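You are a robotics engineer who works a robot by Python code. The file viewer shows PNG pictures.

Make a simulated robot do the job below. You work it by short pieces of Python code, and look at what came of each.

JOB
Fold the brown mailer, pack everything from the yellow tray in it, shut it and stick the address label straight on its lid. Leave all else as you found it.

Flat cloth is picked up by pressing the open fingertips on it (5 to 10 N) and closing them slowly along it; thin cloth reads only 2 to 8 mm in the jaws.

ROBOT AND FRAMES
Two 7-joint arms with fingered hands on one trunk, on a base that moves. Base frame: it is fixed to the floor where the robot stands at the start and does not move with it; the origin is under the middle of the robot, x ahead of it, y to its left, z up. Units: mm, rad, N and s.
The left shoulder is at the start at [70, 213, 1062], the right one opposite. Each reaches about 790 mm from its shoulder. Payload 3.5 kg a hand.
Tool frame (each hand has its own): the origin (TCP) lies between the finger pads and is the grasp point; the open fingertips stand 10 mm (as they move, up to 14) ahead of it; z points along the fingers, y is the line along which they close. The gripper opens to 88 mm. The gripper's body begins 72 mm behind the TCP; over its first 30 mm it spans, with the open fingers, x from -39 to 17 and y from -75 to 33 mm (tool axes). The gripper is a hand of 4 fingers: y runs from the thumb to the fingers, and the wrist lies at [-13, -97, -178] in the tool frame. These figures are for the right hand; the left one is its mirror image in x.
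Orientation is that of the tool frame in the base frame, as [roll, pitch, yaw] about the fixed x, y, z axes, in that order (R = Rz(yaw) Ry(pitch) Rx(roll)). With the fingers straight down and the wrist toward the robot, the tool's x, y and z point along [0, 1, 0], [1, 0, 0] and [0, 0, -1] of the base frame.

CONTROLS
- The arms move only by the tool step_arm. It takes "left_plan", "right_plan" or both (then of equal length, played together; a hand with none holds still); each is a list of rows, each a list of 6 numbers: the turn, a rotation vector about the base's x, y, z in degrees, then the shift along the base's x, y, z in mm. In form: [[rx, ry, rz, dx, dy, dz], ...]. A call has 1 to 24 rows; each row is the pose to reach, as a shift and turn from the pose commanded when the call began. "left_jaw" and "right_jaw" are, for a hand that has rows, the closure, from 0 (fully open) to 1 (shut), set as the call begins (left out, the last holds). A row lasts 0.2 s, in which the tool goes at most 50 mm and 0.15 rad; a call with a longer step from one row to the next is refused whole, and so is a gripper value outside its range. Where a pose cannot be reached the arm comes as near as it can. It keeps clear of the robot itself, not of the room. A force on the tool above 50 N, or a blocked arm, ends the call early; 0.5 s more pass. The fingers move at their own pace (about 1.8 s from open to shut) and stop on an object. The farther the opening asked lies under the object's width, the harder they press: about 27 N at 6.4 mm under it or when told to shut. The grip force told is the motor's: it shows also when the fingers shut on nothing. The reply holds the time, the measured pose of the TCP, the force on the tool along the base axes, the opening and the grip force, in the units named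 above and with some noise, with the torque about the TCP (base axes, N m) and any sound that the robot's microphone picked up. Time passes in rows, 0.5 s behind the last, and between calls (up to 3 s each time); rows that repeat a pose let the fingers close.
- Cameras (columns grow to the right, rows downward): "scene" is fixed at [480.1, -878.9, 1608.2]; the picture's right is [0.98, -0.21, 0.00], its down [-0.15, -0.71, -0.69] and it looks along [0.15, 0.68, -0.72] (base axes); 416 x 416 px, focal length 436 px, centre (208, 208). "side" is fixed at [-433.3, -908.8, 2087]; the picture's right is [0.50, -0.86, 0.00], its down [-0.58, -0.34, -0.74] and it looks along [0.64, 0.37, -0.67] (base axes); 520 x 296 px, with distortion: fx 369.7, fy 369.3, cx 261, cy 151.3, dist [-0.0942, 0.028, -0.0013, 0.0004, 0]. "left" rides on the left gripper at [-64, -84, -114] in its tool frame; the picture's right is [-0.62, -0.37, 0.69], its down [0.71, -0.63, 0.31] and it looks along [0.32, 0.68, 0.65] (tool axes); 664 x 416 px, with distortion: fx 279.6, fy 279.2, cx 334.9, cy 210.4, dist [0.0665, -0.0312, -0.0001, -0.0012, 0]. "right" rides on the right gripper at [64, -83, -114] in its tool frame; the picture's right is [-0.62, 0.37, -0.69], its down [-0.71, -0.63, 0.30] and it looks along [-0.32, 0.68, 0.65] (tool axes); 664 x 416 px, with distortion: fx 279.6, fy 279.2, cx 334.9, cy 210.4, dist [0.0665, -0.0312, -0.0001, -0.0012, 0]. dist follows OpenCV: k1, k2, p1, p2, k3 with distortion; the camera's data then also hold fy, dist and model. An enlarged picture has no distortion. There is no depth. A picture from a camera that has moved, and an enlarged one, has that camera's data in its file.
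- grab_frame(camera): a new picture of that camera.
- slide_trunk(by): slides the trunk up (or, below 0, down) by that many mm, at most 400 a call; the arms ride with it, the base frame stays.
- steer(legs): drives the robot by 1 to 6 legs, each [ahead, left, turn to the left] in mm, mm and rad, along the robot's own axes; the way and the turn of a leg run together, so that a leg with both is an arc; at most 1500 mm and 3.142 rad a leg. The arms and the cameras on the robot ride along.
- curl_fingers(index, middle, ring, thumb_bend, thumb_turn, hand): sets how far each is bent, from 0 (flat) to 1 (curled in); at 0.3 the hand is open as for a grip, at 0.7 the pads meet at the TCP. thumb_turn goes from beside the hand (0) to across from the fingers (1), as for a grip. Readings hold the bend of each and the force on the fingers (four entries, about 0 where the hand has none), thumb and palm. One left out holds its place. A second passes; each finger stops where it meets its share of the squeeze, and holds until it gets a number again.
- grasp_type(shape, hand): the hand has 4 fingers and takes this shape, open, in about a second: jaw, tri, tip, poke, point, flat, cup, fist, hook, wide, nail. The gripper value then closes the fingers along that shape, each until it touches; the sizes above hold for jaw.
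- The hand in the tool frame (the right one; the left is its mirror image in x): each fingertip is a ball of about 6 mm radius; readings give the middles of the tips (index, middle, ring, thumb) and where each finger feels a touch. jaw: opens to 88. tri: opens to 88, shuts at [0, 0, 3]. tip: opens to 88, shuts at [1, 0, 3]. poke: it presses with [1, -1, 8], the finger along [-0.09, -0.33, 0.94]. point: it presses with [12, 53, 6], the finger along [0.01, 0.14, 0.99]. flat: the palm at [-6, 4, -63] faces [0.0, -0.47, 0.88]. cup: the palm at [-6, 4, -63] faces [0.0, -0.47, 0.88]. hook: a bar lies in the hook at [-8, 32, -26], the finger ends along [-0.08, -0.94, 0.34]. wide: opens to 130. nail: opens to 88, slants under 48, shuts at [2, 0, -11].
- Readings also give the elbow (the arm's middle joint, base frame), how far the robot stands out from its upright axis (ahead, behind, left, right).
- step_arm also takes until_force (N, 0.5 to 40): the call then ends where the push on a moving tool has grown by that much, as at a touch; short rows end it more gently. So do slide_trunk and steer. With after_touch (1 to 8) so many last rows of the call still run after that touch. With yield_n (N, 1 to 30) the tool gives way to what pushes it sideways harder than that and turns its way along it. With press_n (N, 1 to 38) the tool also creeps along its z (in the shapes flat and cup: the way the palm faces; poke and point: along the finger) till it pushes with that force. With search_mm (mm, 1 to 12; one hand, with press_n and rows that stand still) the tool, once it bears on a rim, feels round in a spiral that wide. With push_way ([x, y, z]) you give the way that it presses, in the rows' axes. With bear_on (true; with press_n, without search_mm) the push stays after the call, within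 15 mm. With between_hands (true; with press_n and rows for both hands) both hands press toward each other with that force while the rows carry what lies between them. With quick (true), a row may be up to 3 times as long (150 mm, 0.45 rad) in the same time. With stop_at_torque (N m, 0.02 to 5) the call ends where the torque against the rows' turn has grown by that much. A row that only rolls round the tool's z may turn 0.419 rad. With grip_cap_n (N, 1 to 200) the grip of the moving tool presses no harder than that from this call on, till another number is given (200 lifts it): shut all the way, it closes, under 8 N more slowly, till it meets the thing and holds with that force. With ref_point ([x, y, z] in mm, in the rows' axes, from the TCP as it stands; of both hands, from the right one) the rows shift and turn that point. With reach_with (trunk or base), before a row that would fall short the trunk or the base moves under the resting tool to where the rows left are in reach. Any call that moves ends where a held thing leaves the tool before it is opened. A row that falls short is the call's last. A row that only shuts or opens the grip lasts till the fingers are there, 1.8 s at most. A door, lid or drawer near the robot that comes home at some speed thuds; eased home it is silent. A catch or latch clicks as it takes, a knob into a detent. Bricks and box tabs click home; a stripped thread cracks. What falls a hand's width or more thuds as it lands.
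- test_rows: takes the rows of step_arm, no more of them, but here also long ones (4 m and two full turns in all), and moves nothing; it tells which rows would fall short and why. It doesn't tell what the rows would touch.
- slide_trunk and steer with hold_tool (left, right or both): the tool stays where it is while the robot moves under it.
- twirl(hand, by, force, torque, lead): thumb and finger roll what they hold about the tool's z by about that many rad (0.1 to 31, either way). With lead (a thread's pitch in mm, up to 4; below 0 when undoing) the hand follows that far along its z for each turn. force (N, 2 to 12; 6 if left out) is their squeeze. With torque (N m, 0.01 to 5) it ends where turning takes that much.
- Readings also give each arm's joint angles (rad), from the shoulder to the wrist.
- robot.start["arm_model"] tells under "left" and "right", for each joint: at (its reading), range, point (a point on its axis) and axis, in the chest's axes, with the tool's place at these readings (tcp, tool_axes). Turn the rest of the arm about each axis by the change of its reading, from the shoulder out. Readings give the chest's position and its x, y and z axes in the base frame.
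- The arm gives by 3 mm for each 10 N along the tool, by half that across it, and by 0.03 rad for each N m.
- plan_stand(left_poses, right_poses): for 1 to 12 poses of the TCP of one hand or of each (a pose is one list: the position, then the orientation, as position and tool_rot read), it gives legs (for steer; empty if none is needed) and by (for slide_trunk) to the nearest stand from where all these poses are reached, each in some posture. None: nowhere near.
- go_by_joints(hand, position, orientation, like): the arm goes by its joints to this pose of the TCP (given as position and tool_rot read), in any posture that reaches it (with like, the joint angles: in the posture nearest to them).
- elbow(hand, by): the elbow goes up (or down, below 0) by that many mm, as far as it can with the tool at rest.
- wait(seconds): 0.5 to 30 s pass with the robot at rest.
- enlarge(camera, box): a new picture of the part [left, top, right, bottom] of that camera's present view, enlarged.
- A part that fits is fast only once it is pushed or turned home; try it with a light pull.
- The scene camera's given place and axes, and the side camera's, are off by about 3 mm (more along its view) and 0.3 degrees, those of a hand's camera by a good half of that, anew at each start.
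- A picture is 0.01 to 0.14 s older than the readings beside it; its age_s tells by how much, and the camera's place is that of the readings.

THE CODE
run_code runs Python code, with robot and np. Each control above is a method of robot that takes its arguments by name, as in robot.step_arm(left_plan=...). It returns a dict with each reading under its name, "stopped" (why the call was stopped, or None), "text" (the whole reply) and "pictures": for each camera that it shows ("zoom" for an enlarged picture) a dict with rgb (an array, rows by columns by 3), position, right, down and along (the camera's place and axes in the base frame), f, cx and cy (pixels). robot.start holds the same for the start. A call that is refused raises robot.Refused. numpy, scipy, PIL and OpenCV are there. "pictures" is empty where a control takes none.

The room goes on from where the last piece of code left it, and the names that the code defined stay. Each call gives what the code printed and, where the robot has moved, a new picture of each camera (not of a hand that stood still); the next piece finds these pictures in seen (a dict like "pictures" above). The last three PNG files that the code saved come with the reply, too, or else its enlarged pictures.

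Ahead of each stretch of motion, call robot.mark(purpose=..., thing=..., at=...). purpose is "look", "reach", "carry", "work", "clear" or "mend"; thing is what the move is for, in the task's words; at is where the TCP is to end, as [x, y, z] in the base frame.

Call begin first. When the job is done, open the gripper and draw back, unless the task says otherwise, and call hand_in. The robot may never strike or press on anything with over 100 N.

Request:
begin()

```text
The code runs in /workdir/runs/start0.
clock: 0.0
left_position: [563.0, 6.8, 1168.4]
left_tool_rot: [-3.141, -0.001, 1.571]
left_ft_force: [-0.5, 0.3, 0.1]
left_wrist_torque: [-0.01, -0.01, 0.0]
left_gripper_width: 87.6
left_grasp_force: 0.1
left_shape: jaw
left_bend: [0.3, 0.3, 0.3, 0.3, 0.97]
left_finger forces: [0.0, 0.0, 0.0, 0.0, 0.0, 0.0]
left_fingertips: [[-5.3, 48.8, 2.1], [8.6, 50.6, 3.0], [23.1, 49.8, 0.2], [-0.2, -50.0, 1.1]]
left_joint angles: [2.731, -0.216, 0.546, 1.086, 0.642, -0.923, -0.075]
left_elbow: [207.1, 134.7, 1313.8]
right_position: [381.2, -412.7, 1077.1]
right_tool_rot: [-3.14, -0.003, 1.572]
right_ft_force: [-0.4, 0.7, 0.5]
right_wrist_torque: [0.02, 0.01, -0.02]
right_gripper_width: 87.5
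right_grasp_force: 0.0
right_shape: jaw
right_bend: [0.3, 0.3, 0.3, 0.3, 0.97]
right_finger forces: [0.0, 0.0, 0.1, 0.1, 0.0, 0.1]
right_fingertips: [[4.9, 48.6, 2.6], [-8.8, 50.2, 3.5], [-22.5, 50.1, 0.5], [-0.5, -50.1, 1.7]]
right_joint angles: [2.964, -0.084, -1.119, 2.0, -0.916, -0.527, -0.351]
right_elbow: [134.2, -215.7, 1351.1]
trunk travel left (down, up): [-625.0, 215.0]
robot x, y, heading: [-0.7, 3.1, -0.001]
stands out: [627.0, 265.0, 275.0, 471.0]
chest position: [1.5, -1.1, 1061.9]
chest axes: [[1.0, 0.0, -0.0024], [0.0, 1.0, 0.0012], [0.0024, -0.0012, 1.0]]
at 0 s; pictures: scene, right, left, side
```

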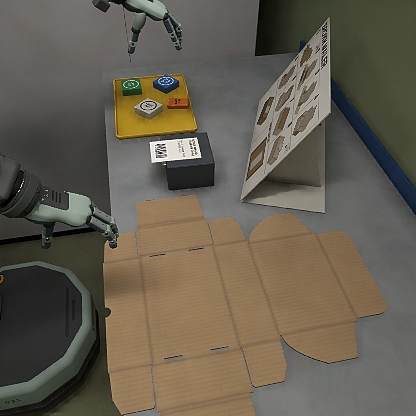

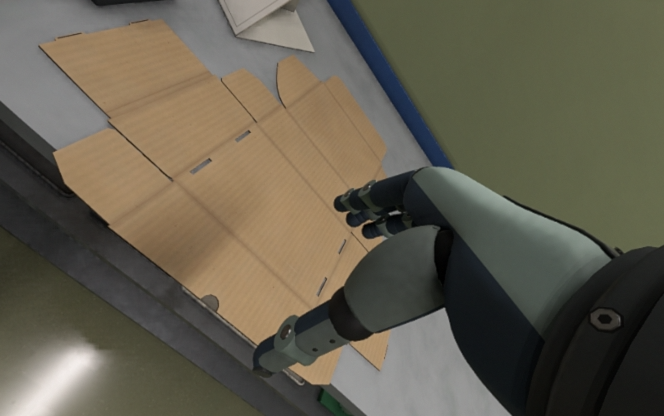

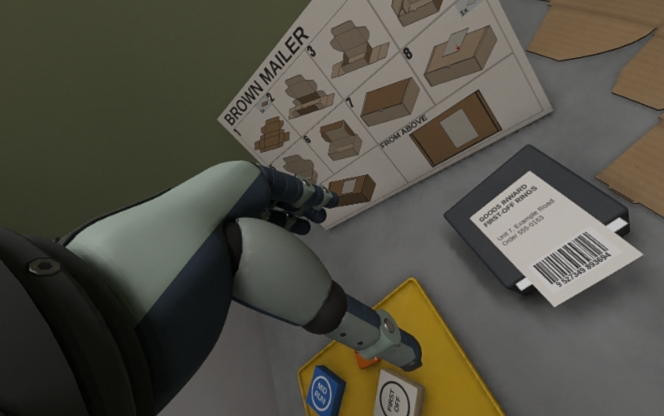

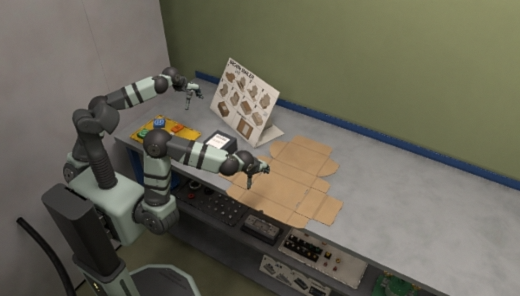

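```python
from PIL import Image
import os
print(robot.start.keys())
for k,v in robot.start['pictures'].items():
    print(k,{a:b for a,b in v.items() if a!='rgb'})
r=robot.enlarge(camera='left',box=[210,0,560,240]); print(r['text'])
r=robot.enlarge(camera='side',box=[200,50,290,150]); print(r['text'])
r=robot.enlarge(camera='scene',box=[230,10,340,220]); print(r['text'])
```

```text
dict_keys(['stopped', 'text', 'clock', 'left_position', 'left_tool_rot', 'left_ft_force', 'left_wrist_torque', 'left_gripper_width', 'left_grasp_force', 'left_shape', 'left_bend', 'left_finger forces', 'left_fingertips', 'left_joint angles', 'left_elbow', 'right_position', 'right_tool_rot', 'right_ft_force', 'right_wrist_torque', 'right_gripper_width', 'right_grasp_force', 'right_shape', 'right_bend', 'right_finger forces', 'right_fingertips', 'right_joint angles', 'right_elbow', 'trunk travel left (down, up)', 'robot x, y, heading', 'stands out', 'chest position', 'chest axes', 'pictures', 'arm_model'])
scene {'position': array([ 480.1, -878.9, 1608.2]), 'right': array([ 0.9769, -0.2139,  0.    ]), 'down': array([-0.1545, -0.7054, -0.6918]), 'along': array([ 0.148 ,  0.6758, -0.7221]), 'f': 435.9, 'cx': 208.0, 'cy': 208.0, 'age_s': 0.079}
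right {'position': array([ 299.4, -349.6, 1193. ]), 'right': array([ 0.3685, -0.6209,  0.6919]), 'down': array([-0.631 , -0.7136, -0.3043]), 'along': array([ 0.6826, -0.3245, -0.6548]), 'f': 279.6, 'cx': 334.9, 'cy': 210.4, 'fy': 279.2, 'dist': array([ 0.0665, -0.0312, -0.0001, -0.0012,  0.    ]), 'model': 'radial', 'age_s': 0.078}
left {'position': array([ 480.3,  -58.5, 1282.4]), 'right': array([-0.3684, -0.6201, -0.6926]), 'down': array([-0.6308,  0.714 , -0.3038]), 'along': array([ 0.6829,  0.325 , -0.6543]), 'f': 279.6, 'cx': 334.9, 'cy': 210.4, 'fy': 279.2, 'dist': array([ 0.0665, -0.0312, -0.0001, -0.0012,  0.    ]), 'model': 'radial', 'age_s': 0.095}
side {'position': array([-433.3, -908.8, 2087. ]), 'right': array([ 0.5028, -0.8644,  0.    ]), 'down': array([-0.5818, -0.3384, -0.7396]), 'along': array([ 0.6394,  0.3719, -0.673 ]), 'f': 369.7, 'cx': 261.0, 'cy': 151.3, 'fy': 369.3, 'dist': array([-0.0942,  0.028 , -0.0013,  0.0004,  0.    ]), 'model': 'radial', 'age_s': 0.078}
1.77 times; it has an f, cx and cy of its own
2.93 times; it has an f, cx and cy of its own
1.98 times; it has an f, cx and cy of its own
at 0 s; pictures: 002_zoom.png, 003_zoom.png, 004_zoom.png
```

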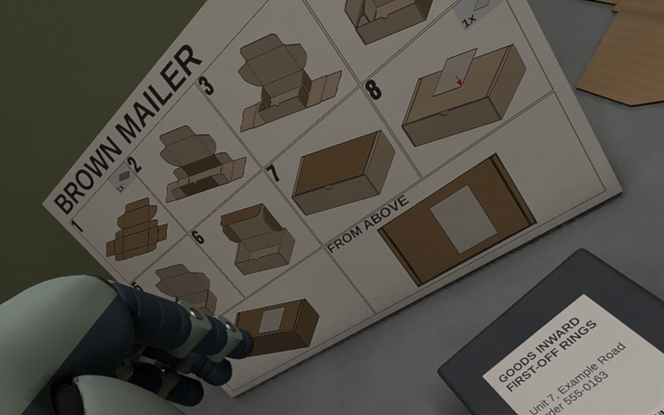

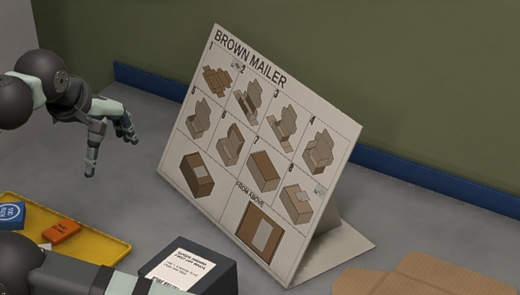

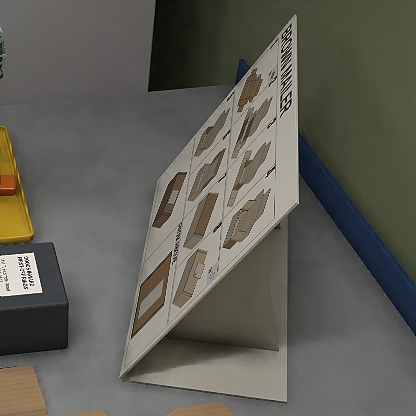

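```python
r=robot.enlarge(camera='left',box=[240,70,350,160]); print(r['text'])
r=robot.enlarge(camera='left',box=[300,10,410,100]); print(r['text'])
r=robot.enlarge(camera='left',box=[370,0,480,70]); print(r['text'])
```

```text
4.68 times; it has an f, cx and cy of its own
4.79 times; it has an f, cx and cy of its own
6.11 times; it has an f, cx and cy of its own
at 0 s; pictures: 005_zoom.png, 006_zoom.png, 007_zoom.png
```

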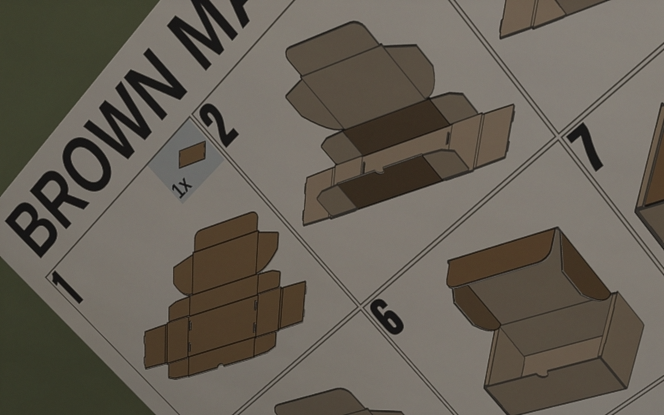

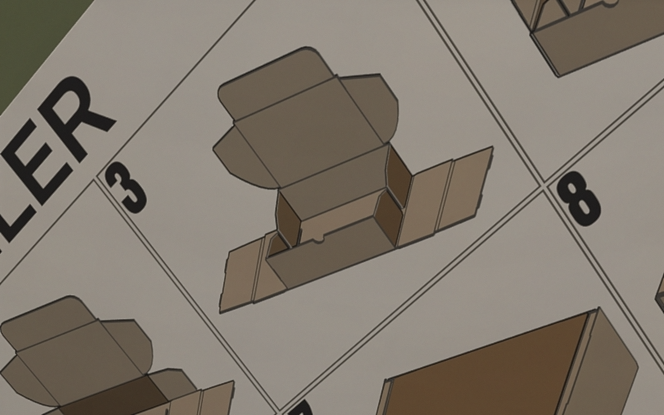

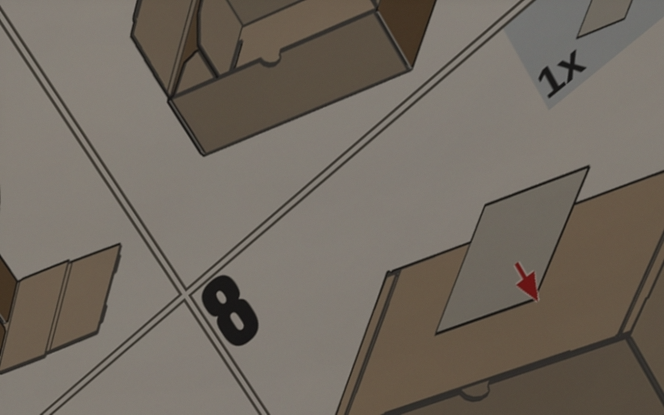

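```python
r=robot.enlarge(camera='left',box=[270,110,380,210]); print(r['text'])
r=robot.enlarge(camera='left',box=[400,20,520,170]); print(r['text'])
r=robot.enlarge(camera='side',box=[215,65,285,125]); print(r['text'])
```

```text
4.18 times; it has an f, cx and cy of its own
2.83 times; it has an f, cx and cy of its own
4.88 times; it has an f, cx and cy of its own
at 0 s; pictures: 008_zoom.png, 009_zoom.png, 010_zoom.png
```

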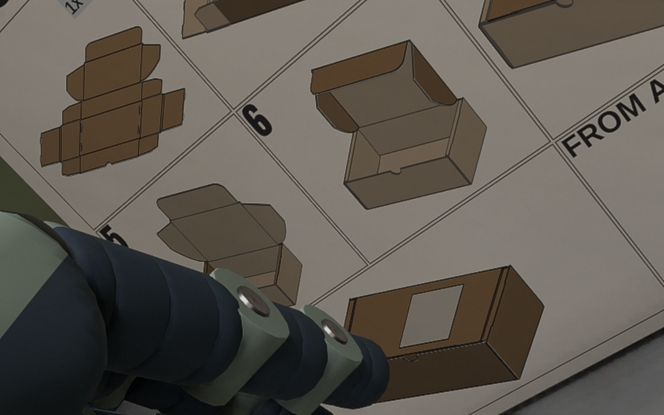

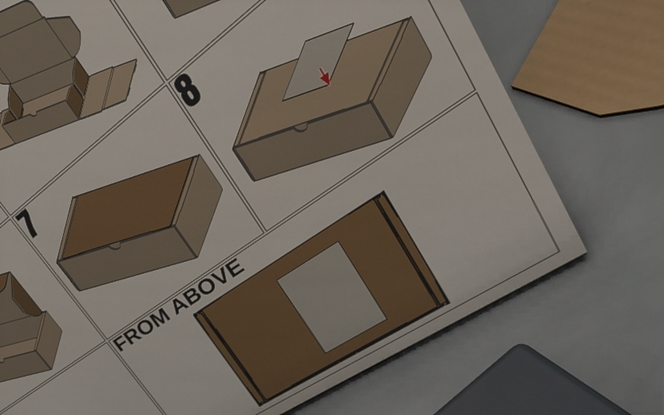

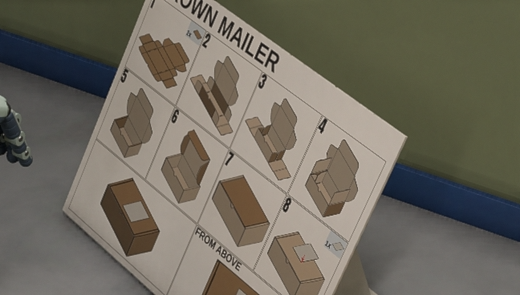

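```python
r=robot.enlarge(camera='scene',box=[90,180,250,340]); Z1=r['pictures']['zoom']; print(r['text'], Z1['rgb'].shape,{a:b for a,b in Z1.items() if a!='rgb'})
r=robot.enlarge(camera='scene',box=[235,200,400,365]); Z2=r['pictures']['zoom'];print(r['text'])
r=robot.enlarge(camera='scene',box=[100,296,300,416]); Z3=r['pictures']['zoom'];print(r['text'])
```

```text
2.60 times; it has an f, cx and cy of its own (416, 416, 3) {'position': array([ 480.1, -878.9, 1608.2]), 'right': array([ 0.9769, -0.2139,  0.    ]), 'down': array([-0.1545, -0.7054, -0.6918]), 'along': array([ 0.148 ,  0.6758, -0.7221]), 'f': 1133.4, 'cx': 306.8, 'cy': 72.8, 'age_s': 0.079}
2.52 times; it has an f, cx and cy of its own
2.08 times; it has an f, cx and cy of its own
at 0 s; pictures: 011_zoom.png, 012_zoom.png, 013_zoom.png
```

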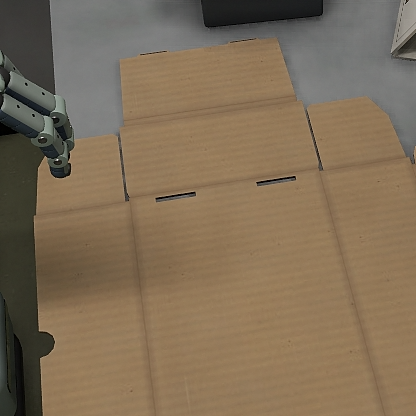

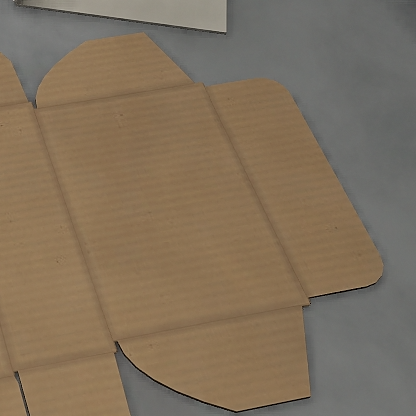

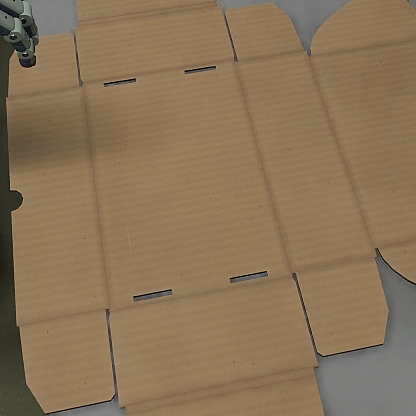

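```python
import cv2
from scipy.spatial.transform import Rotation as Rot
def cam_R(c): return np.array([c['right'],c['down'],c['along']],float)
def ray(c,u,v):
    fx=c['f']; fy=c.get('fy',c['f'])
    K=np.array([[fx,0,c['cx']],[0,fy,c['cy']],[0,0,1]])
    d=c.get('dist',None)
    if d is not None:
        p=cv2.undistortPointsIter(np.array([[[u,v]]],float),K,np.array(d,float),None,None,(cv2.TERM_CRITERIA_COUNT|cv2.TERM_CRITERIA_EPS,50,1e-9))[0,0]
    else: p=[(u-c['cx'])/fx,(v-c['cy'])/fy]
    w=cam_R(c).T@np.array([p[0],p[1],1.0]); return np.array(c['position'],float),w/np.linalg.norm(w)
def proj(c,P):
    P=np.atleast_2d(np.array(P,float)); q=(P-c['position'])@cam_R(c).T
    x=q[:,0]/q[:,2]; y=q[:,1]/q[:,2]
    d=c.get('dist',None)
    if d is not None:
        k1,k2,p1,p2,k3=d; r2=x*x+y*y; s=1+k1*r2+k2*r2*r2+k3*r2**3
        bad=r2>2.6
        x,y=x*s+2*p1*x*y+p2*(r2+2*x*x), y*s+p1*(r2+2*y*y)+2*p2*x*y
        x=np.where(bad,99,x)
    x=np.where(q[:,2]<=0,99,x)
    return np.stack([x*c['f']+c['cx'],y*c.get('fy',c['f'])+c['cy']],1)
def onz(c,u,v,z):
    o,w=ray(c,u,v); return o+w*(z-o[2])/w[2]
def tri(*obs):
    A=np.zeros((3,3)); b=np.zeros(3); rs=[]
    for c,u,v in obs:
        o,w=ray(c,u,v); M=np.eye(3)-np.outer(w,w); A+=M; b+=M@o; rs.append((o,M))
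    P=np.linalg.solve(A,b); return P,[round(float(np.linalg.norm(M@(P-o))),1) for o,M in rs]
def ortho(c,z,x0,x1,y0,y1,s=1.0):
    # picture: up = +x, left = +y
    xs=np.arange(x1,x0,-1/s); ys=np.arange(y1,y0,-1/s)
    X,Y=np.meshgrid(xs,ys,indexing='ij')
    uv=proj(c,np.stack([X.ravel(),Y.ravel(),np.full(X.size,z)],1)).astype(np.float32)
    return cv2.remap(np.ascontiguousarray(c['rgb']),uv[:,0].reshape(X.shape),uv[:,1].reshape(X.shape),cv2.INTER_CUBIC)
def grid(im,x0,x1,y0,y1,s,step=50):
    im=im.copy()
    for x in range(int(np.ceil(x0/step)*step),int(x1),step):
        r=int(round((x1-x)*s)); cv2.line(im,(0,r),(12,r),(255,255,0),1); cv2.putText(im,str(x),(14,r+4),0,0.35,(255,255,0),1)
        for y in range(int(np.ceil(y0/step)*step),int(y1),step):
            cv2.drawMarker(im,(int(round((y1-y)*s)),r),(0,255,255),cv2.MARKER_CROSS,5,1)
    for y in range(int(np.ceil(y0/step)*step),int(y1),step):
        cc=int(round((y1-y)*s)); cv2.line(im,(cc,0),(cc,10),(255,255,0),1); cv2.putText(im,str(y),(cc-14,22),0,0.35,(255,255,0),1)
    return im
def save(im,n): Image.fromarray(im).save(n)
np.set_printoptions(precision=1,suppress=True,linewidth=160)
S=robot.start['pictures']
# slots, corners
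print(tri((S['scene'],157.5,256),(S['right'],201.5,166)))
print(tri((S['scene'],196.3,249.6),(S['right'],243,136)))
print(tri((S['scene'],173.5,357.7),(S['right'],322,287)))
print(tri((S['scene'],219.5,349.2),(S['right'],342.5,246)))
print(tri((S['scene'],136,202.8),(S['right'],39,45)))
print(tri((S['scene'],196.3,194.7),(S['right'],162,20)))
```

```text
(array([ 495.2, -323.6,  895. ]), [1.3, 1.3])
(array([ 575.8, -323.6,  892.6]), [2.3, 2.3])
(array([ 493.2, -542.3,  890.9]), [0.1, 0.1])
(array([ 574.1, -543.7,  890.1]), [0.1, 0.1])
(array([ 467.2, -168.6,  899.3]), [3.4, 3.4])
(array([ 607.4, -166.8,  892.9]), [3.9, 3.9])
at 0 s; pictures: none, as the robot has not moved
```

```python
z=892
a=grid(ortho(S['scene'],z,340,960,-740,-120,1.5),340,960,-740,-120,1.5); save(a,'o1.png')
a=grid(ortho(S['right'],z,340,960,-740,-120,1.5),340,960,-740,-120,1.5); save(a,'o2.png')
a=grid(ortho(S['side'],z,200,1200,-900,500,0.7),200,1200,-900,500,0.7,100); save(a,'o3.png')
```

```text
at 0 s; pictures: o1.png, o2.png, o3.png
```

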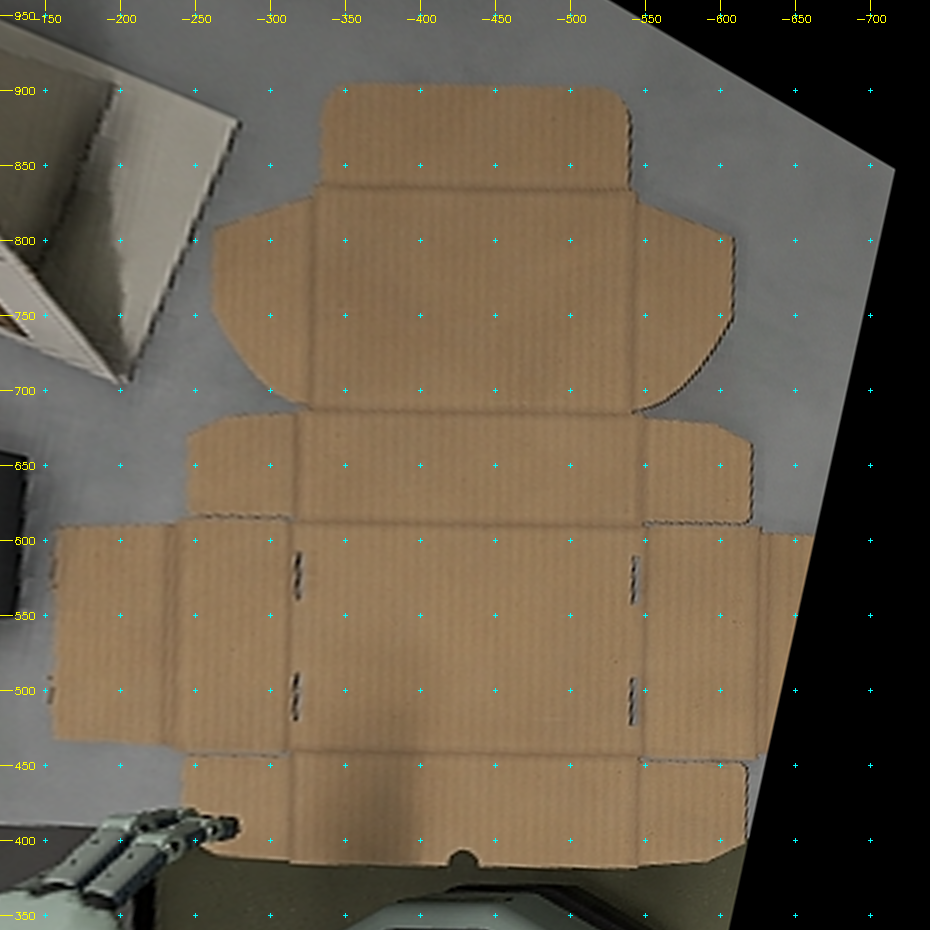

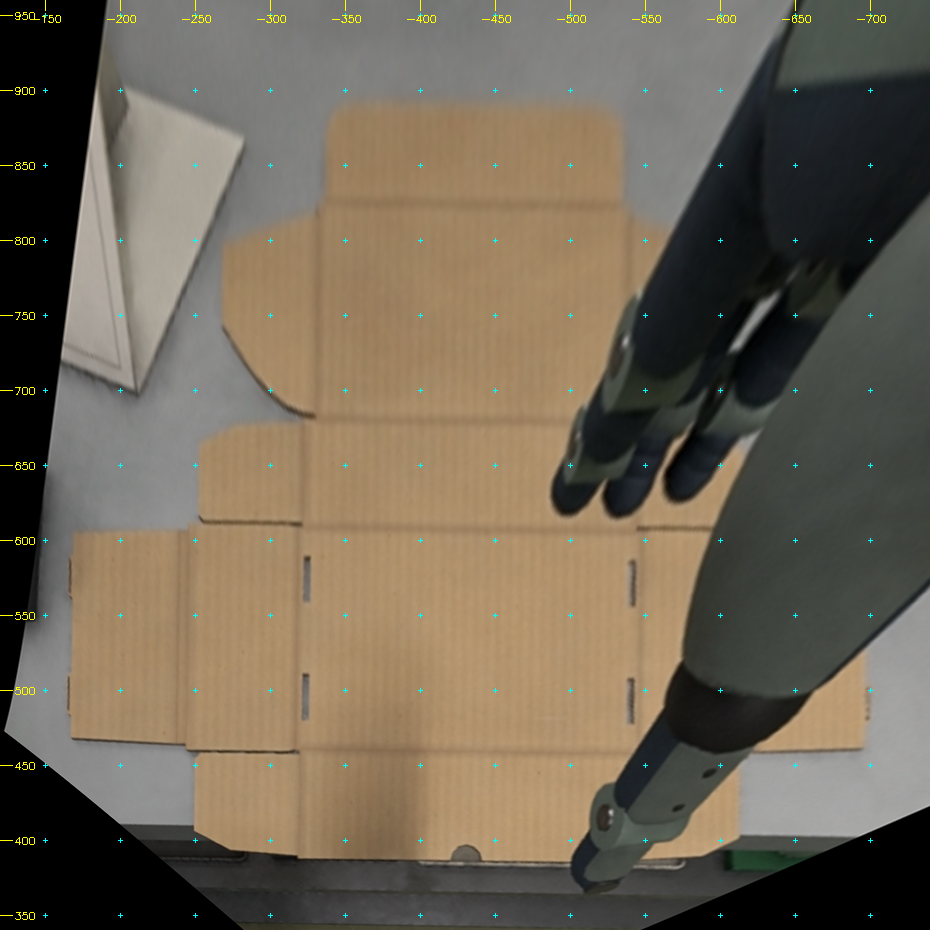

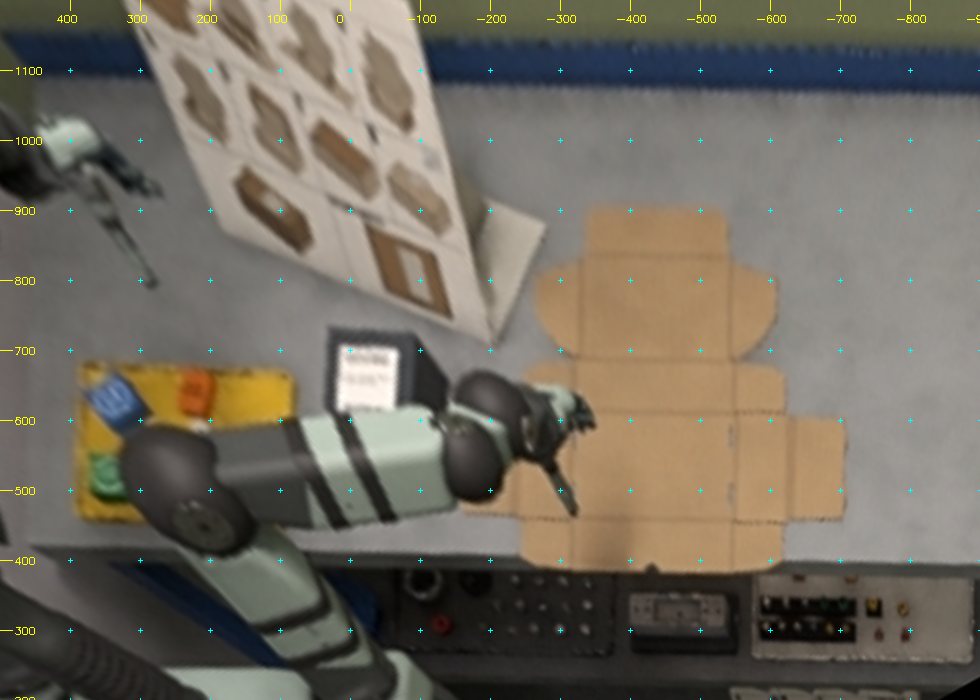

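```python
import time, json
am=robot.start['arm_model']
print(json.dumps(am,default=lambda o:o.tolist()))
t=time.time()
r=robot.enlarge(camera='scene',box=[105,65,205,145]); print(time.time()-t)
r=robot.enlarge(camera='scene',box=[140,120,225,200])
r=robot.enlarge(camera='left',box=[430,135,660,315])
```

```text
{"left": {"at": [2.73196, -0.21712, 0.54576, 1.08629, 0.64228, -0.92258, -0.07557], "range": [[-1.15192, 2.96706], [-0.40143, 2.56563], [-2.56563, 2.56563], [0.03491, 2.51327], [-1.46608, 1.46608], [-2.00713, 2.00713], [-3.00197, 3.00197]], "point": [[67.5, 146.7, 0.1], [67.5, 214.2, 0.1], [101.7, 195.2, 79.5], [203.0, 136.2, 252.0], [388.1, 16.0, 287.0], [460.3, 20.3, 287.0], [493.5, 20.3, 243.2]], "axis": [[0.0, -1.0, 0.0012], [-0.9182, 0.0005, 0.3961], [-0.3868, 0.2144, -0.8969], [0.5495, 0.8346, -0.0375], [-0.0027, 0.0466, 0.9989], [0.0604, -0.9971, 0.0467], [-0.6047, 0.0007, 0.7964]], "slides": [false, false, false, false, false, false, false], "tcp": [557.8, 7.6, 109.6], "tool_axes": [[-0.0003, 1.0, -0.0011], [1.0, 0.0003, 0.0036], [0.0036, -0.0011, -1.0]]}, "right": {"at": [2.96374, -0.08325, -1.11928, 1.99997, -0.9156, -0.52674, -0.35168], "range": [[-1.15192, 2.96706], [-0.40143, 2.56563], [-2.56563, 2.56563], [0.03491, 2.51327], [-1.46608, 1.46608], [-2.00713, 2.00713], [-3.00197, 3.00197]], "point": [[67.5, -144.1, 0.5], [67.5, -211.6, 0.6], [82.9, -204.1, 87.4], [131.6, -212.6, 290.1], [214.7, -409.7, 225.1], [279.7, -422.2, 196.0], [312.9, -422.3, 152.2]], "axis": [[0.0, -1.0, 0.0012], [0.9847, -0.0002, -0.1745], [0.1739, 0.0844, 0.9811], [0.8796, 0.4347, -0.1933], [-0.3424, 0.2964, -0.8916], [-0.2741, -0.9392, -0.2069], [0.6048, -0.0011, -0.7964]], "slides": [false, false, false, false, false, false, false], "tcp": [377.2, -409.8, 18.5], "tool_axes":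 [[-0.0002, 1.0, -0.0015], [1.0, 0.0002, 0.0038], [0.0038, -0.0015, -1.0]]}}
1.0778839588165283
at 0 s; pictures: 014_zoom.png, 015_zoom.png, 016_zoom.png
```

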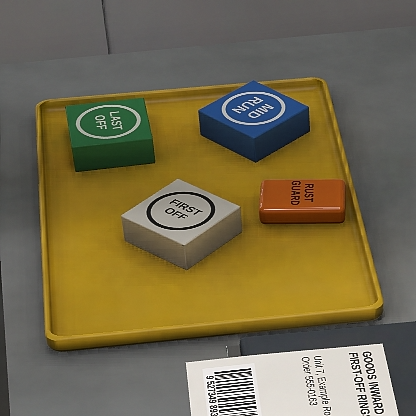

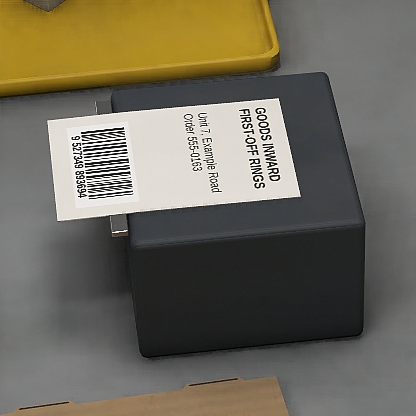

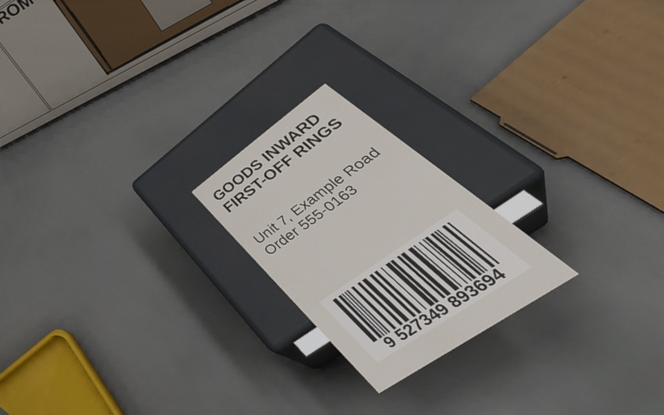

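```python
def hires(camname,base,z,x0,x1,y0,y1,s=2.0,zoom=3.0):
    xs=np.arange(x1,x0,-1/s); ys=np.arange(y1,y0,-1/s)
    X,Y=np.meshgrid(xs,ys,indexing='ij'); P=np.stack([X.ravel(),Y.ravel(),np.full(X.size,z)],1)
    H,W=base['rgb'].shape[:2]
    uv=proj(base,P); ok=(uv[:,0]>=0)&(uv[:,0]<W)&(uv[:,1]>=0)&(uv[:,1]<H)
    u0,v0=uv[ok].min(0); u1,v1=uv[ok].max(0)
    tw,th=W/zoom,H/zoom; tiles=[]
    nu=max(1,int(np.ceil((u1-u0)/(tw*0.9)))); nv=max(1,int(np.ceil((v1-v0)/(th*0.9))))
    for a in np.linspace(u0,max(u0,u1-tw),nu):
        for b in np.linspace(v0,max(v0,v1-th),nv):
            a2=min(a,W-tw); b2=min(b,H-th)
            tiles.append(robot.enlarge(camera=camname,box=[int(a2),int(b2),int(a2+tw),int(b2+th)])['pictures']['zoom'])
    return tiles
def mosaic(tiles,z,x0,x1,y0,y1,s=2.0):
    xs=np.arange(x1,x0,-1/s); ys=np.arange(y1,y0,-1/s)
    X,Y=np.meshgrid(xs,ys,indexing='ij'); P=np.stack([X.ravel(),Y.ravel(),np.full(X.size,z)],1)
    out=np.zeros(X.shape+(3,),np.uint8); best=np.zeros(X.shape)
    for c in tiles:
        H,W=c['rgb'].shape[:2]; uv=proj(c,P).astype(np.float32); U=uv[:,0].reshape(X.shape); V=uv[:,1].reshape(X.shape)
        m=np.minimum(np.minimum(U,W-1-U),np.minimum(V,H-1-V))
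        im=cv2.remap(np.ascontiguousarray(c['rgb']),U,V,cv2.INTER_LINEAR)
        k=m>best; out[k]=im[k]; best[k]=m[k]
    return out
B=(360,930,-730,-130)
T0={n:hires(n,S[n],892,*B,zoom=zz) for n,zz in (('scene',4),('right',2.5),('side',5))}
print({k:len(v) for k,v in T0.items()})
for n in T0: save(grid(mosaic(T0[n],892,*B,s=1.8),*B,1.8),f'm_{n}.png')
```

```text
{'scene': 12, 'right': 6, 'side': 6}
at 0 s; pictures: m_scene.png, m_right.png, m_side.png
```

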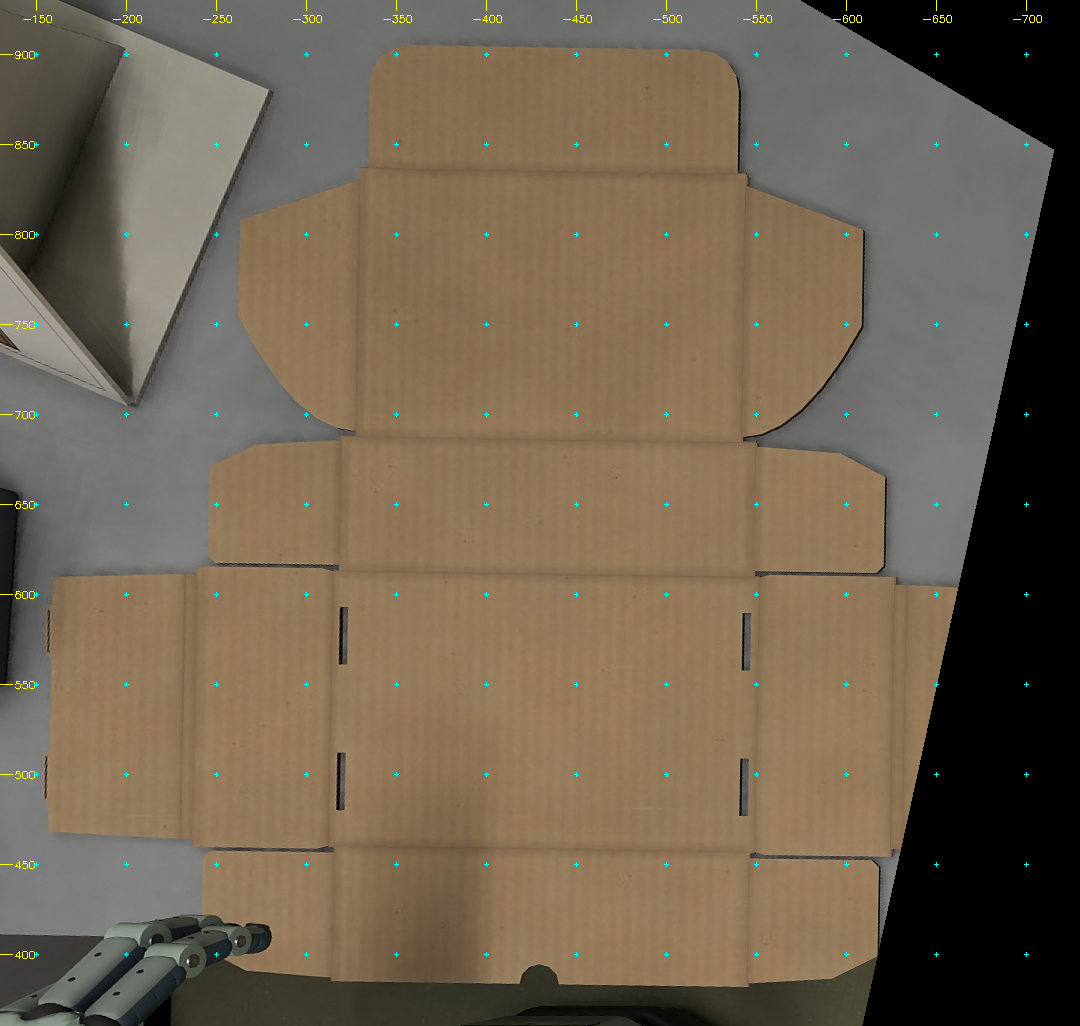

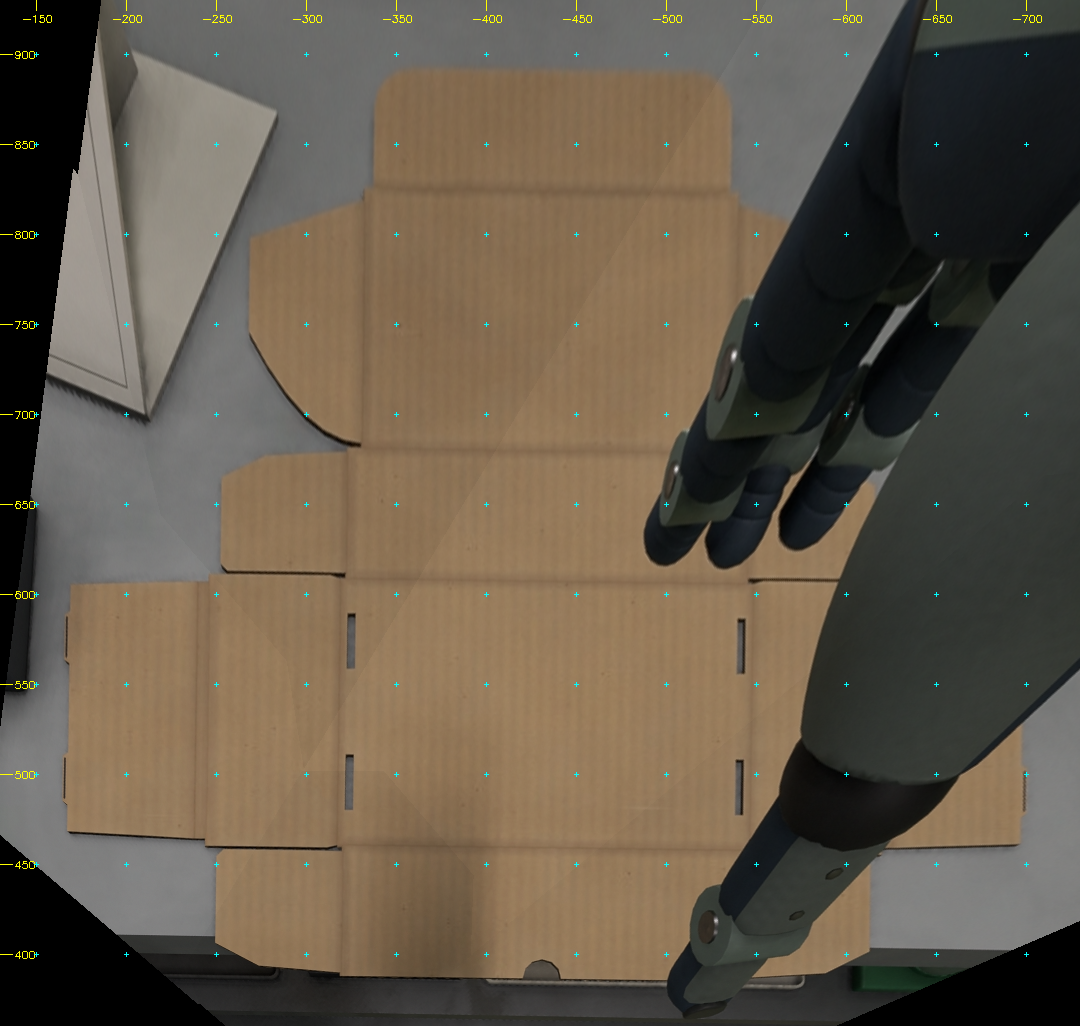

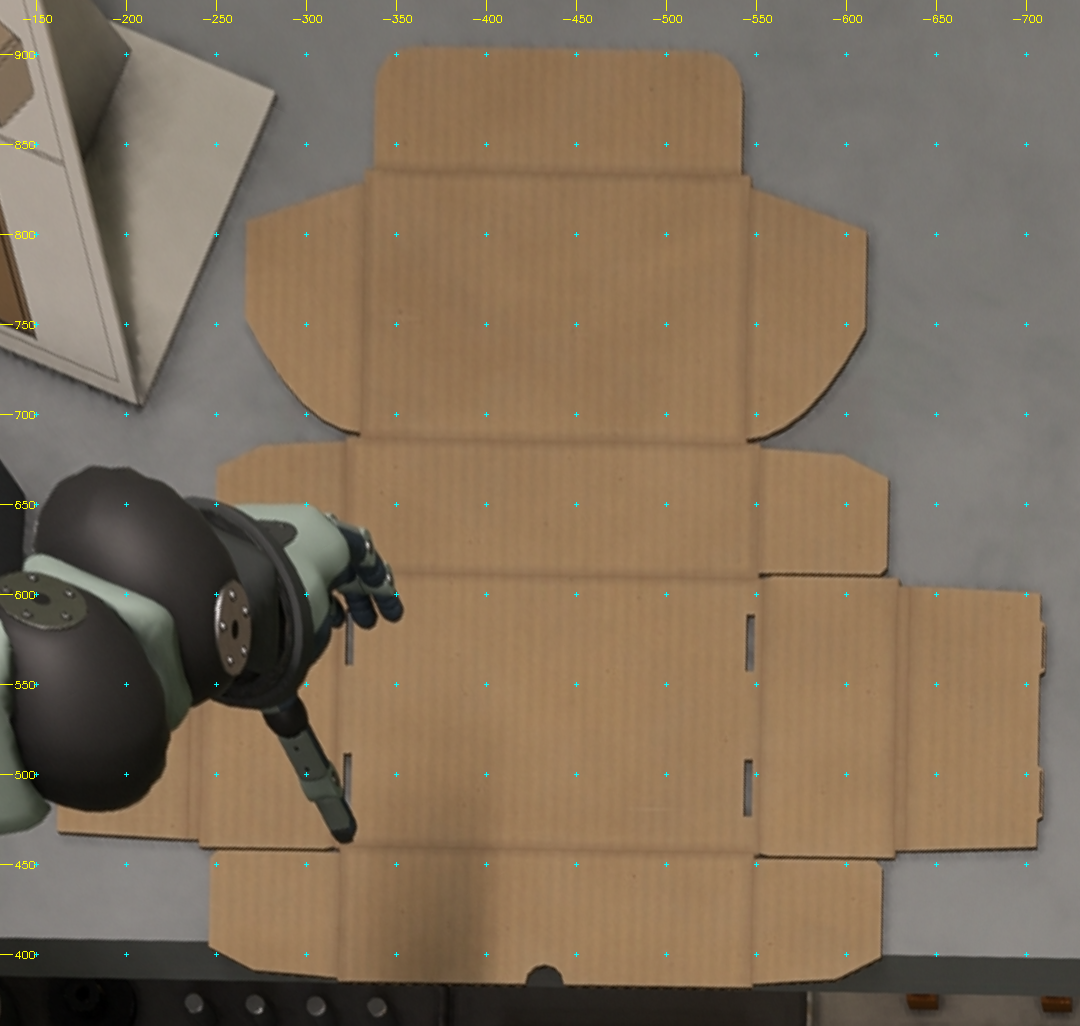

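```python
from scipy.optimize import least_squares
def m2w(u,v,B=B,s=1.8,z=892): return np.array([B[1]-v/s,B[3]-u/s,z])
pts=[dict(scene=(343.5,635.5),right=(351,641)),
dict(scene=(341,781),right=(349,782)),
dict(scene=(746.5,641.5),right=(741,646),side=(750.5,642.5)),
dict(scene=(744,787),right=(739,787),side=(748,787.5)),
dict(scene=(240,220),right=(250,238),side=(246,221)),
dict(scene=(360,167),right=(365,189),side=(365,170)),
dict(scene=(747,174),right=(738,192),side=(750,176)),
dict(scene=(49,831),right=(68,831),side=(58,831)),
dict(scene=(54,577),right=(71,584)),
dict(right=(1020,843),side=(1037,846)),
dict(scene=(748,986),side=(752,986)),
dict(scene=(863,231),side=(866,231)),
dict(scene=(539,965),right=(542,960),side=(544,965)),
dict(scene=(210,466),right=(221,476),side=(217,467))]
names=['scene','right','side']
def adj(c,d):
    c=dict(c); R=cam_R(c); 
    c['position']=np.array(c['position'])+R.T@d[:3]
    R2=Rot.from_rotvec(d[3:6]).as_matrix()@R
    c['right'],c['down'],c['along']=R2; return c
def nod(c): 
    c=dict(c); c.pop('dist',None); c.pop('fy',None); return c
obs=[(i,n,proj(nod(S[n]),m2w(*uv))[0]) for i,p in enumerate(pts) for n,uv in p.items()]
def res(x):
    cs={n:adj(nod(S[n]),x[6*k:6*k+6]) for k,n in enumerate(names)}
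    z=x[18]; P=x[19:].reshape(-1,2); r=[]
    for i,n,uv in obs: r+=list((proj(cs[n],[P[i,0],P[i,1],z])[0]-uv)/0.25)
    for k,n in enumerate(names):
        f=0.55 if n=='right' else 1
        r+=list(x[6*k:6*k+3]/(f*np.array([3,3,6])))+list(x[6*k+3:6*k+6]/(f*np.radians(0.3)))
    return np.array(r)
x0=np.r_[np.zeros(18),892,np.array([m2w(*list(p.values())[0])[:2] for p in pts]).ravel()]
so=least_squares(res,x0,x_scale='jac'); x=so.x
cov=np.linalg.inv(so.jac.T@so.jac)
print('z',x[18],np.sqrt(cov[18,18]),'cost',so.cost)
for k,n in enumerate(names): print(n,x[6*k:6*k+3],np.round(np.degrees(x[6*k+3:6*k+6]),2).tolist())
print(x[19:].reshape(-1,2)); print(so.fun)
```

```text
z 885.2461486090882 2.668998617168794 cost 4.398163481395825
scene [1.7 1.3 2.9] [0.29, -0.17, 0.22]
right [-0.  -0.2 -3.4] [0.02, -0.14, -0.05]
side [0.6 0.6 0.5] [0.04, -0.04, 0.1]
[[ 581.  -323.7]
 [ 500.1 -322.5]
 [ 578.  -547.4]
 [ 497.  -546.1]
 [ 812.4 -266. ]
 [ 841.7 -332.1]
 [ 839.1 -546.7]
 [ 472.1 -161.6]
 [ 613.6 -163.5]
 [ 464.8 -707.3]
 [ 386.2 -548.5]
 [ 807.4 -611.6]
 [ 397.9 -432.8]
 [ 675.5 -249.4]]
[-0.1 -0.   0.1 -0.1 -0.2 -0.2  0.1  0.  -0.1  0.2 -0.  -0.2 -0.1  0.   0.  -0.1  0.   0.  -0.1  0.1  0.3  0.4 -0.4 -0.1 -0.1  0.2 -0.6  0.3  0.7 -0.5  0.1
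 -0.2 -0.  -0.5  0.3  0.6  0.  -0.3 -0.2  0.2  0.  -0.1  0.2  0.   0.4 -0.2 -0.2  0.2  0.1  0.  -0.1  0.   0.  -0.1  0.1  0.1  0.1  0.  -0.2  0.3  0.   0.3
 -0.2 -0.2  0.4  0.1  0.3 -0.2 -0.2  0.4 -0.3 -0.2  0.6  0.4  0.5  1.  -0.6  0.7 -0.  -0.1 -1.   0.1 -0.9 -0.3  0.2  0.2  0.1  0.1 -0.1  0.3]
at 0 s; pictures: none, as the robot has not moved
```

```python
r=robot.enlarge(camera='left',box=[575,170,664,260])
r=robot.enlarge(camera='right',box=[30,5,150,80])
r=robot.enlarge(camera='right',box=[95,105,215,185])
```

```text
at 0 s; pictures: 041_zoom.png, 042_zoom.png, 043_zoom.png
```

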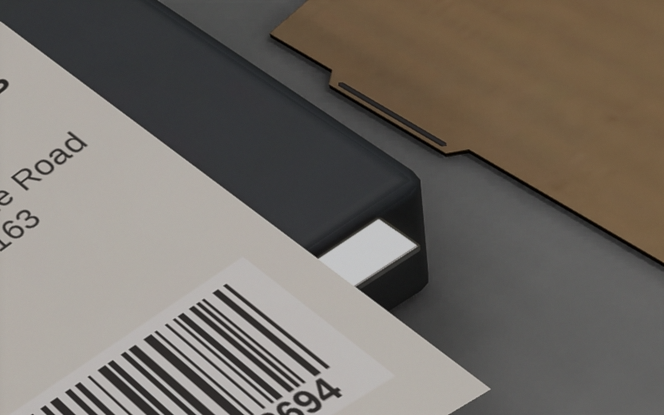

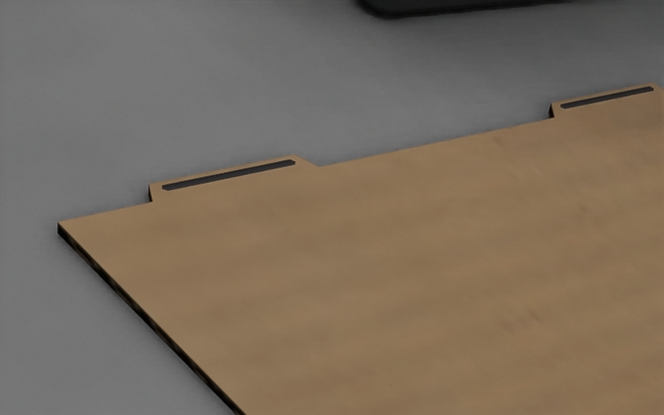

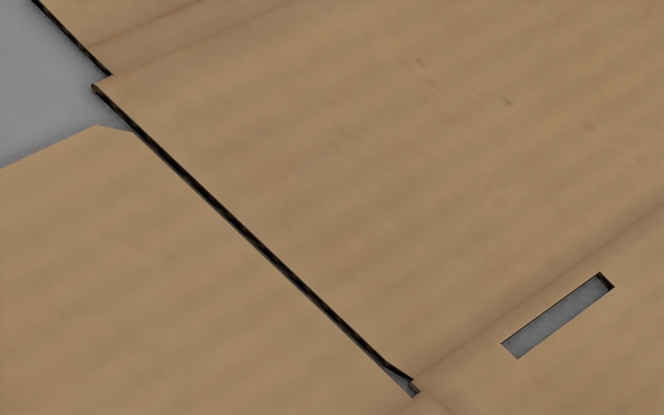

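```python
r=robot.enlarge(camera='scene',box=[0,140,130,270])
r=robot.enlarge(camera='scene',box=[85,0,195,70])
r=robot.enlarge(camera='side',box=[0,60,400,296])
```

```text
at 0 s; pictures: 044_zoom.png, 045_zoom.png, 046_zoom.png
```

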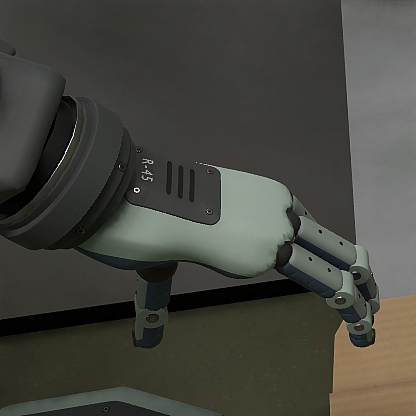

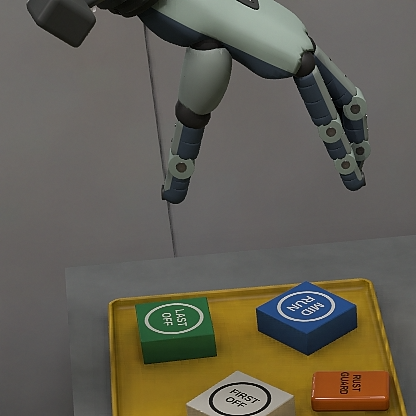

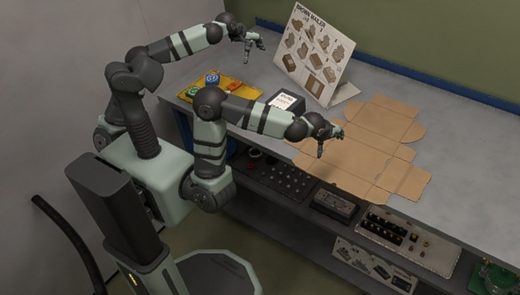

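```python
def Rof(rpy): return Rot.from_euler('xyz',rpy).as_matrix()
def planeview(tiles,o,eu,ev,u0,u1,v0,v1,s,step=20):
    us=np.arange(u0,u1,1/s); vs=np.arange(v0,v1,1/s)
    V,U=np.meshgrid(vs,us,indexing='ij'); P=np.array(o)+U.reshape(-1,1)*np.array(eu)+V.reshape(-1,1)*np.array(ev)
    out=np.zeros(U.shape+(3,),np.uint8); best=np.zeros(U.shape)
    for c in tiles:
        H,W=c['rgb'].shape[:2]; uv=proj(c,P).astype(np.float32); A=uv[:,0].reshape(U.shape); Bv=uv[:,1].reshape(U.shape)
        m=np.minimum(np.minimum(A,W-1-A),np.minimum(Bv,H-1-Bv))
        im=cv2.remap(np.ascontiguousarray(c['rgb']),A,Bv,cv2.INTER_LINEAR)
        k=m>best; out[k]=im[k]; best[k]=m[k]
    out=np.ascontiguousarray(out)
    if step:
      for u in range(int(np.ceil(u0/step)*step),int(u1),step):
        cv2.putText(out,str(u),(int((u-u0)*s)-10,12),0,0.35,(255,255,0),1)
        for v in range(int(np.ceil(v0/step)*step),int(v1),step):
            cv2.drawMarker(out,(int(round((u-u0)*s)),int(round((v-v0)*s))),(0,255,255),cv2.MARKER_CROSS,5,1)
      for v in range(int(np.ceil(v0/step)*step),int(v1),step): cv2.putText(out,str(v),(0,int((v-v0)*s)+4),0,0.35,(255,255,0),1)
    return out
CAL={n:x[6*k:6*k+6].copy() for k,n in enumerate(names)}
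tl=[robot.enlarge(camera='scene',box=b)['pictures']['zoom'] for b in ([120,0,190,70],[80,0,150,70])]
st=robot.start
R=Rof(st['left_tool_rot']); p=np.array(st['left_position'])
save(planeview([adj(c,CAL['scene']) for c in tl],p+R[:,0]*-8,R[:,1],R[:,2],-130,80,-140,30,4.5),'h1.png')
tl=[robot.enlarge(camera='side',box=b)['pictures']['zoom'] for b in ([140,55,220,115],)]
save(planeview([adj(c,CAL['side']) for c in tl],p+R[:,0]*-5,R[:,1],R[:,2],-200,80,-280,30,2.5),'h2.png')
r=robot.enlarge(camera='right',box=[240,170,420,400])
save(r['pictures']['zoom']['rgb'],'h3.png')
```

```text
at 0 s; pictures: h1.png, h2.png, h3.png
```

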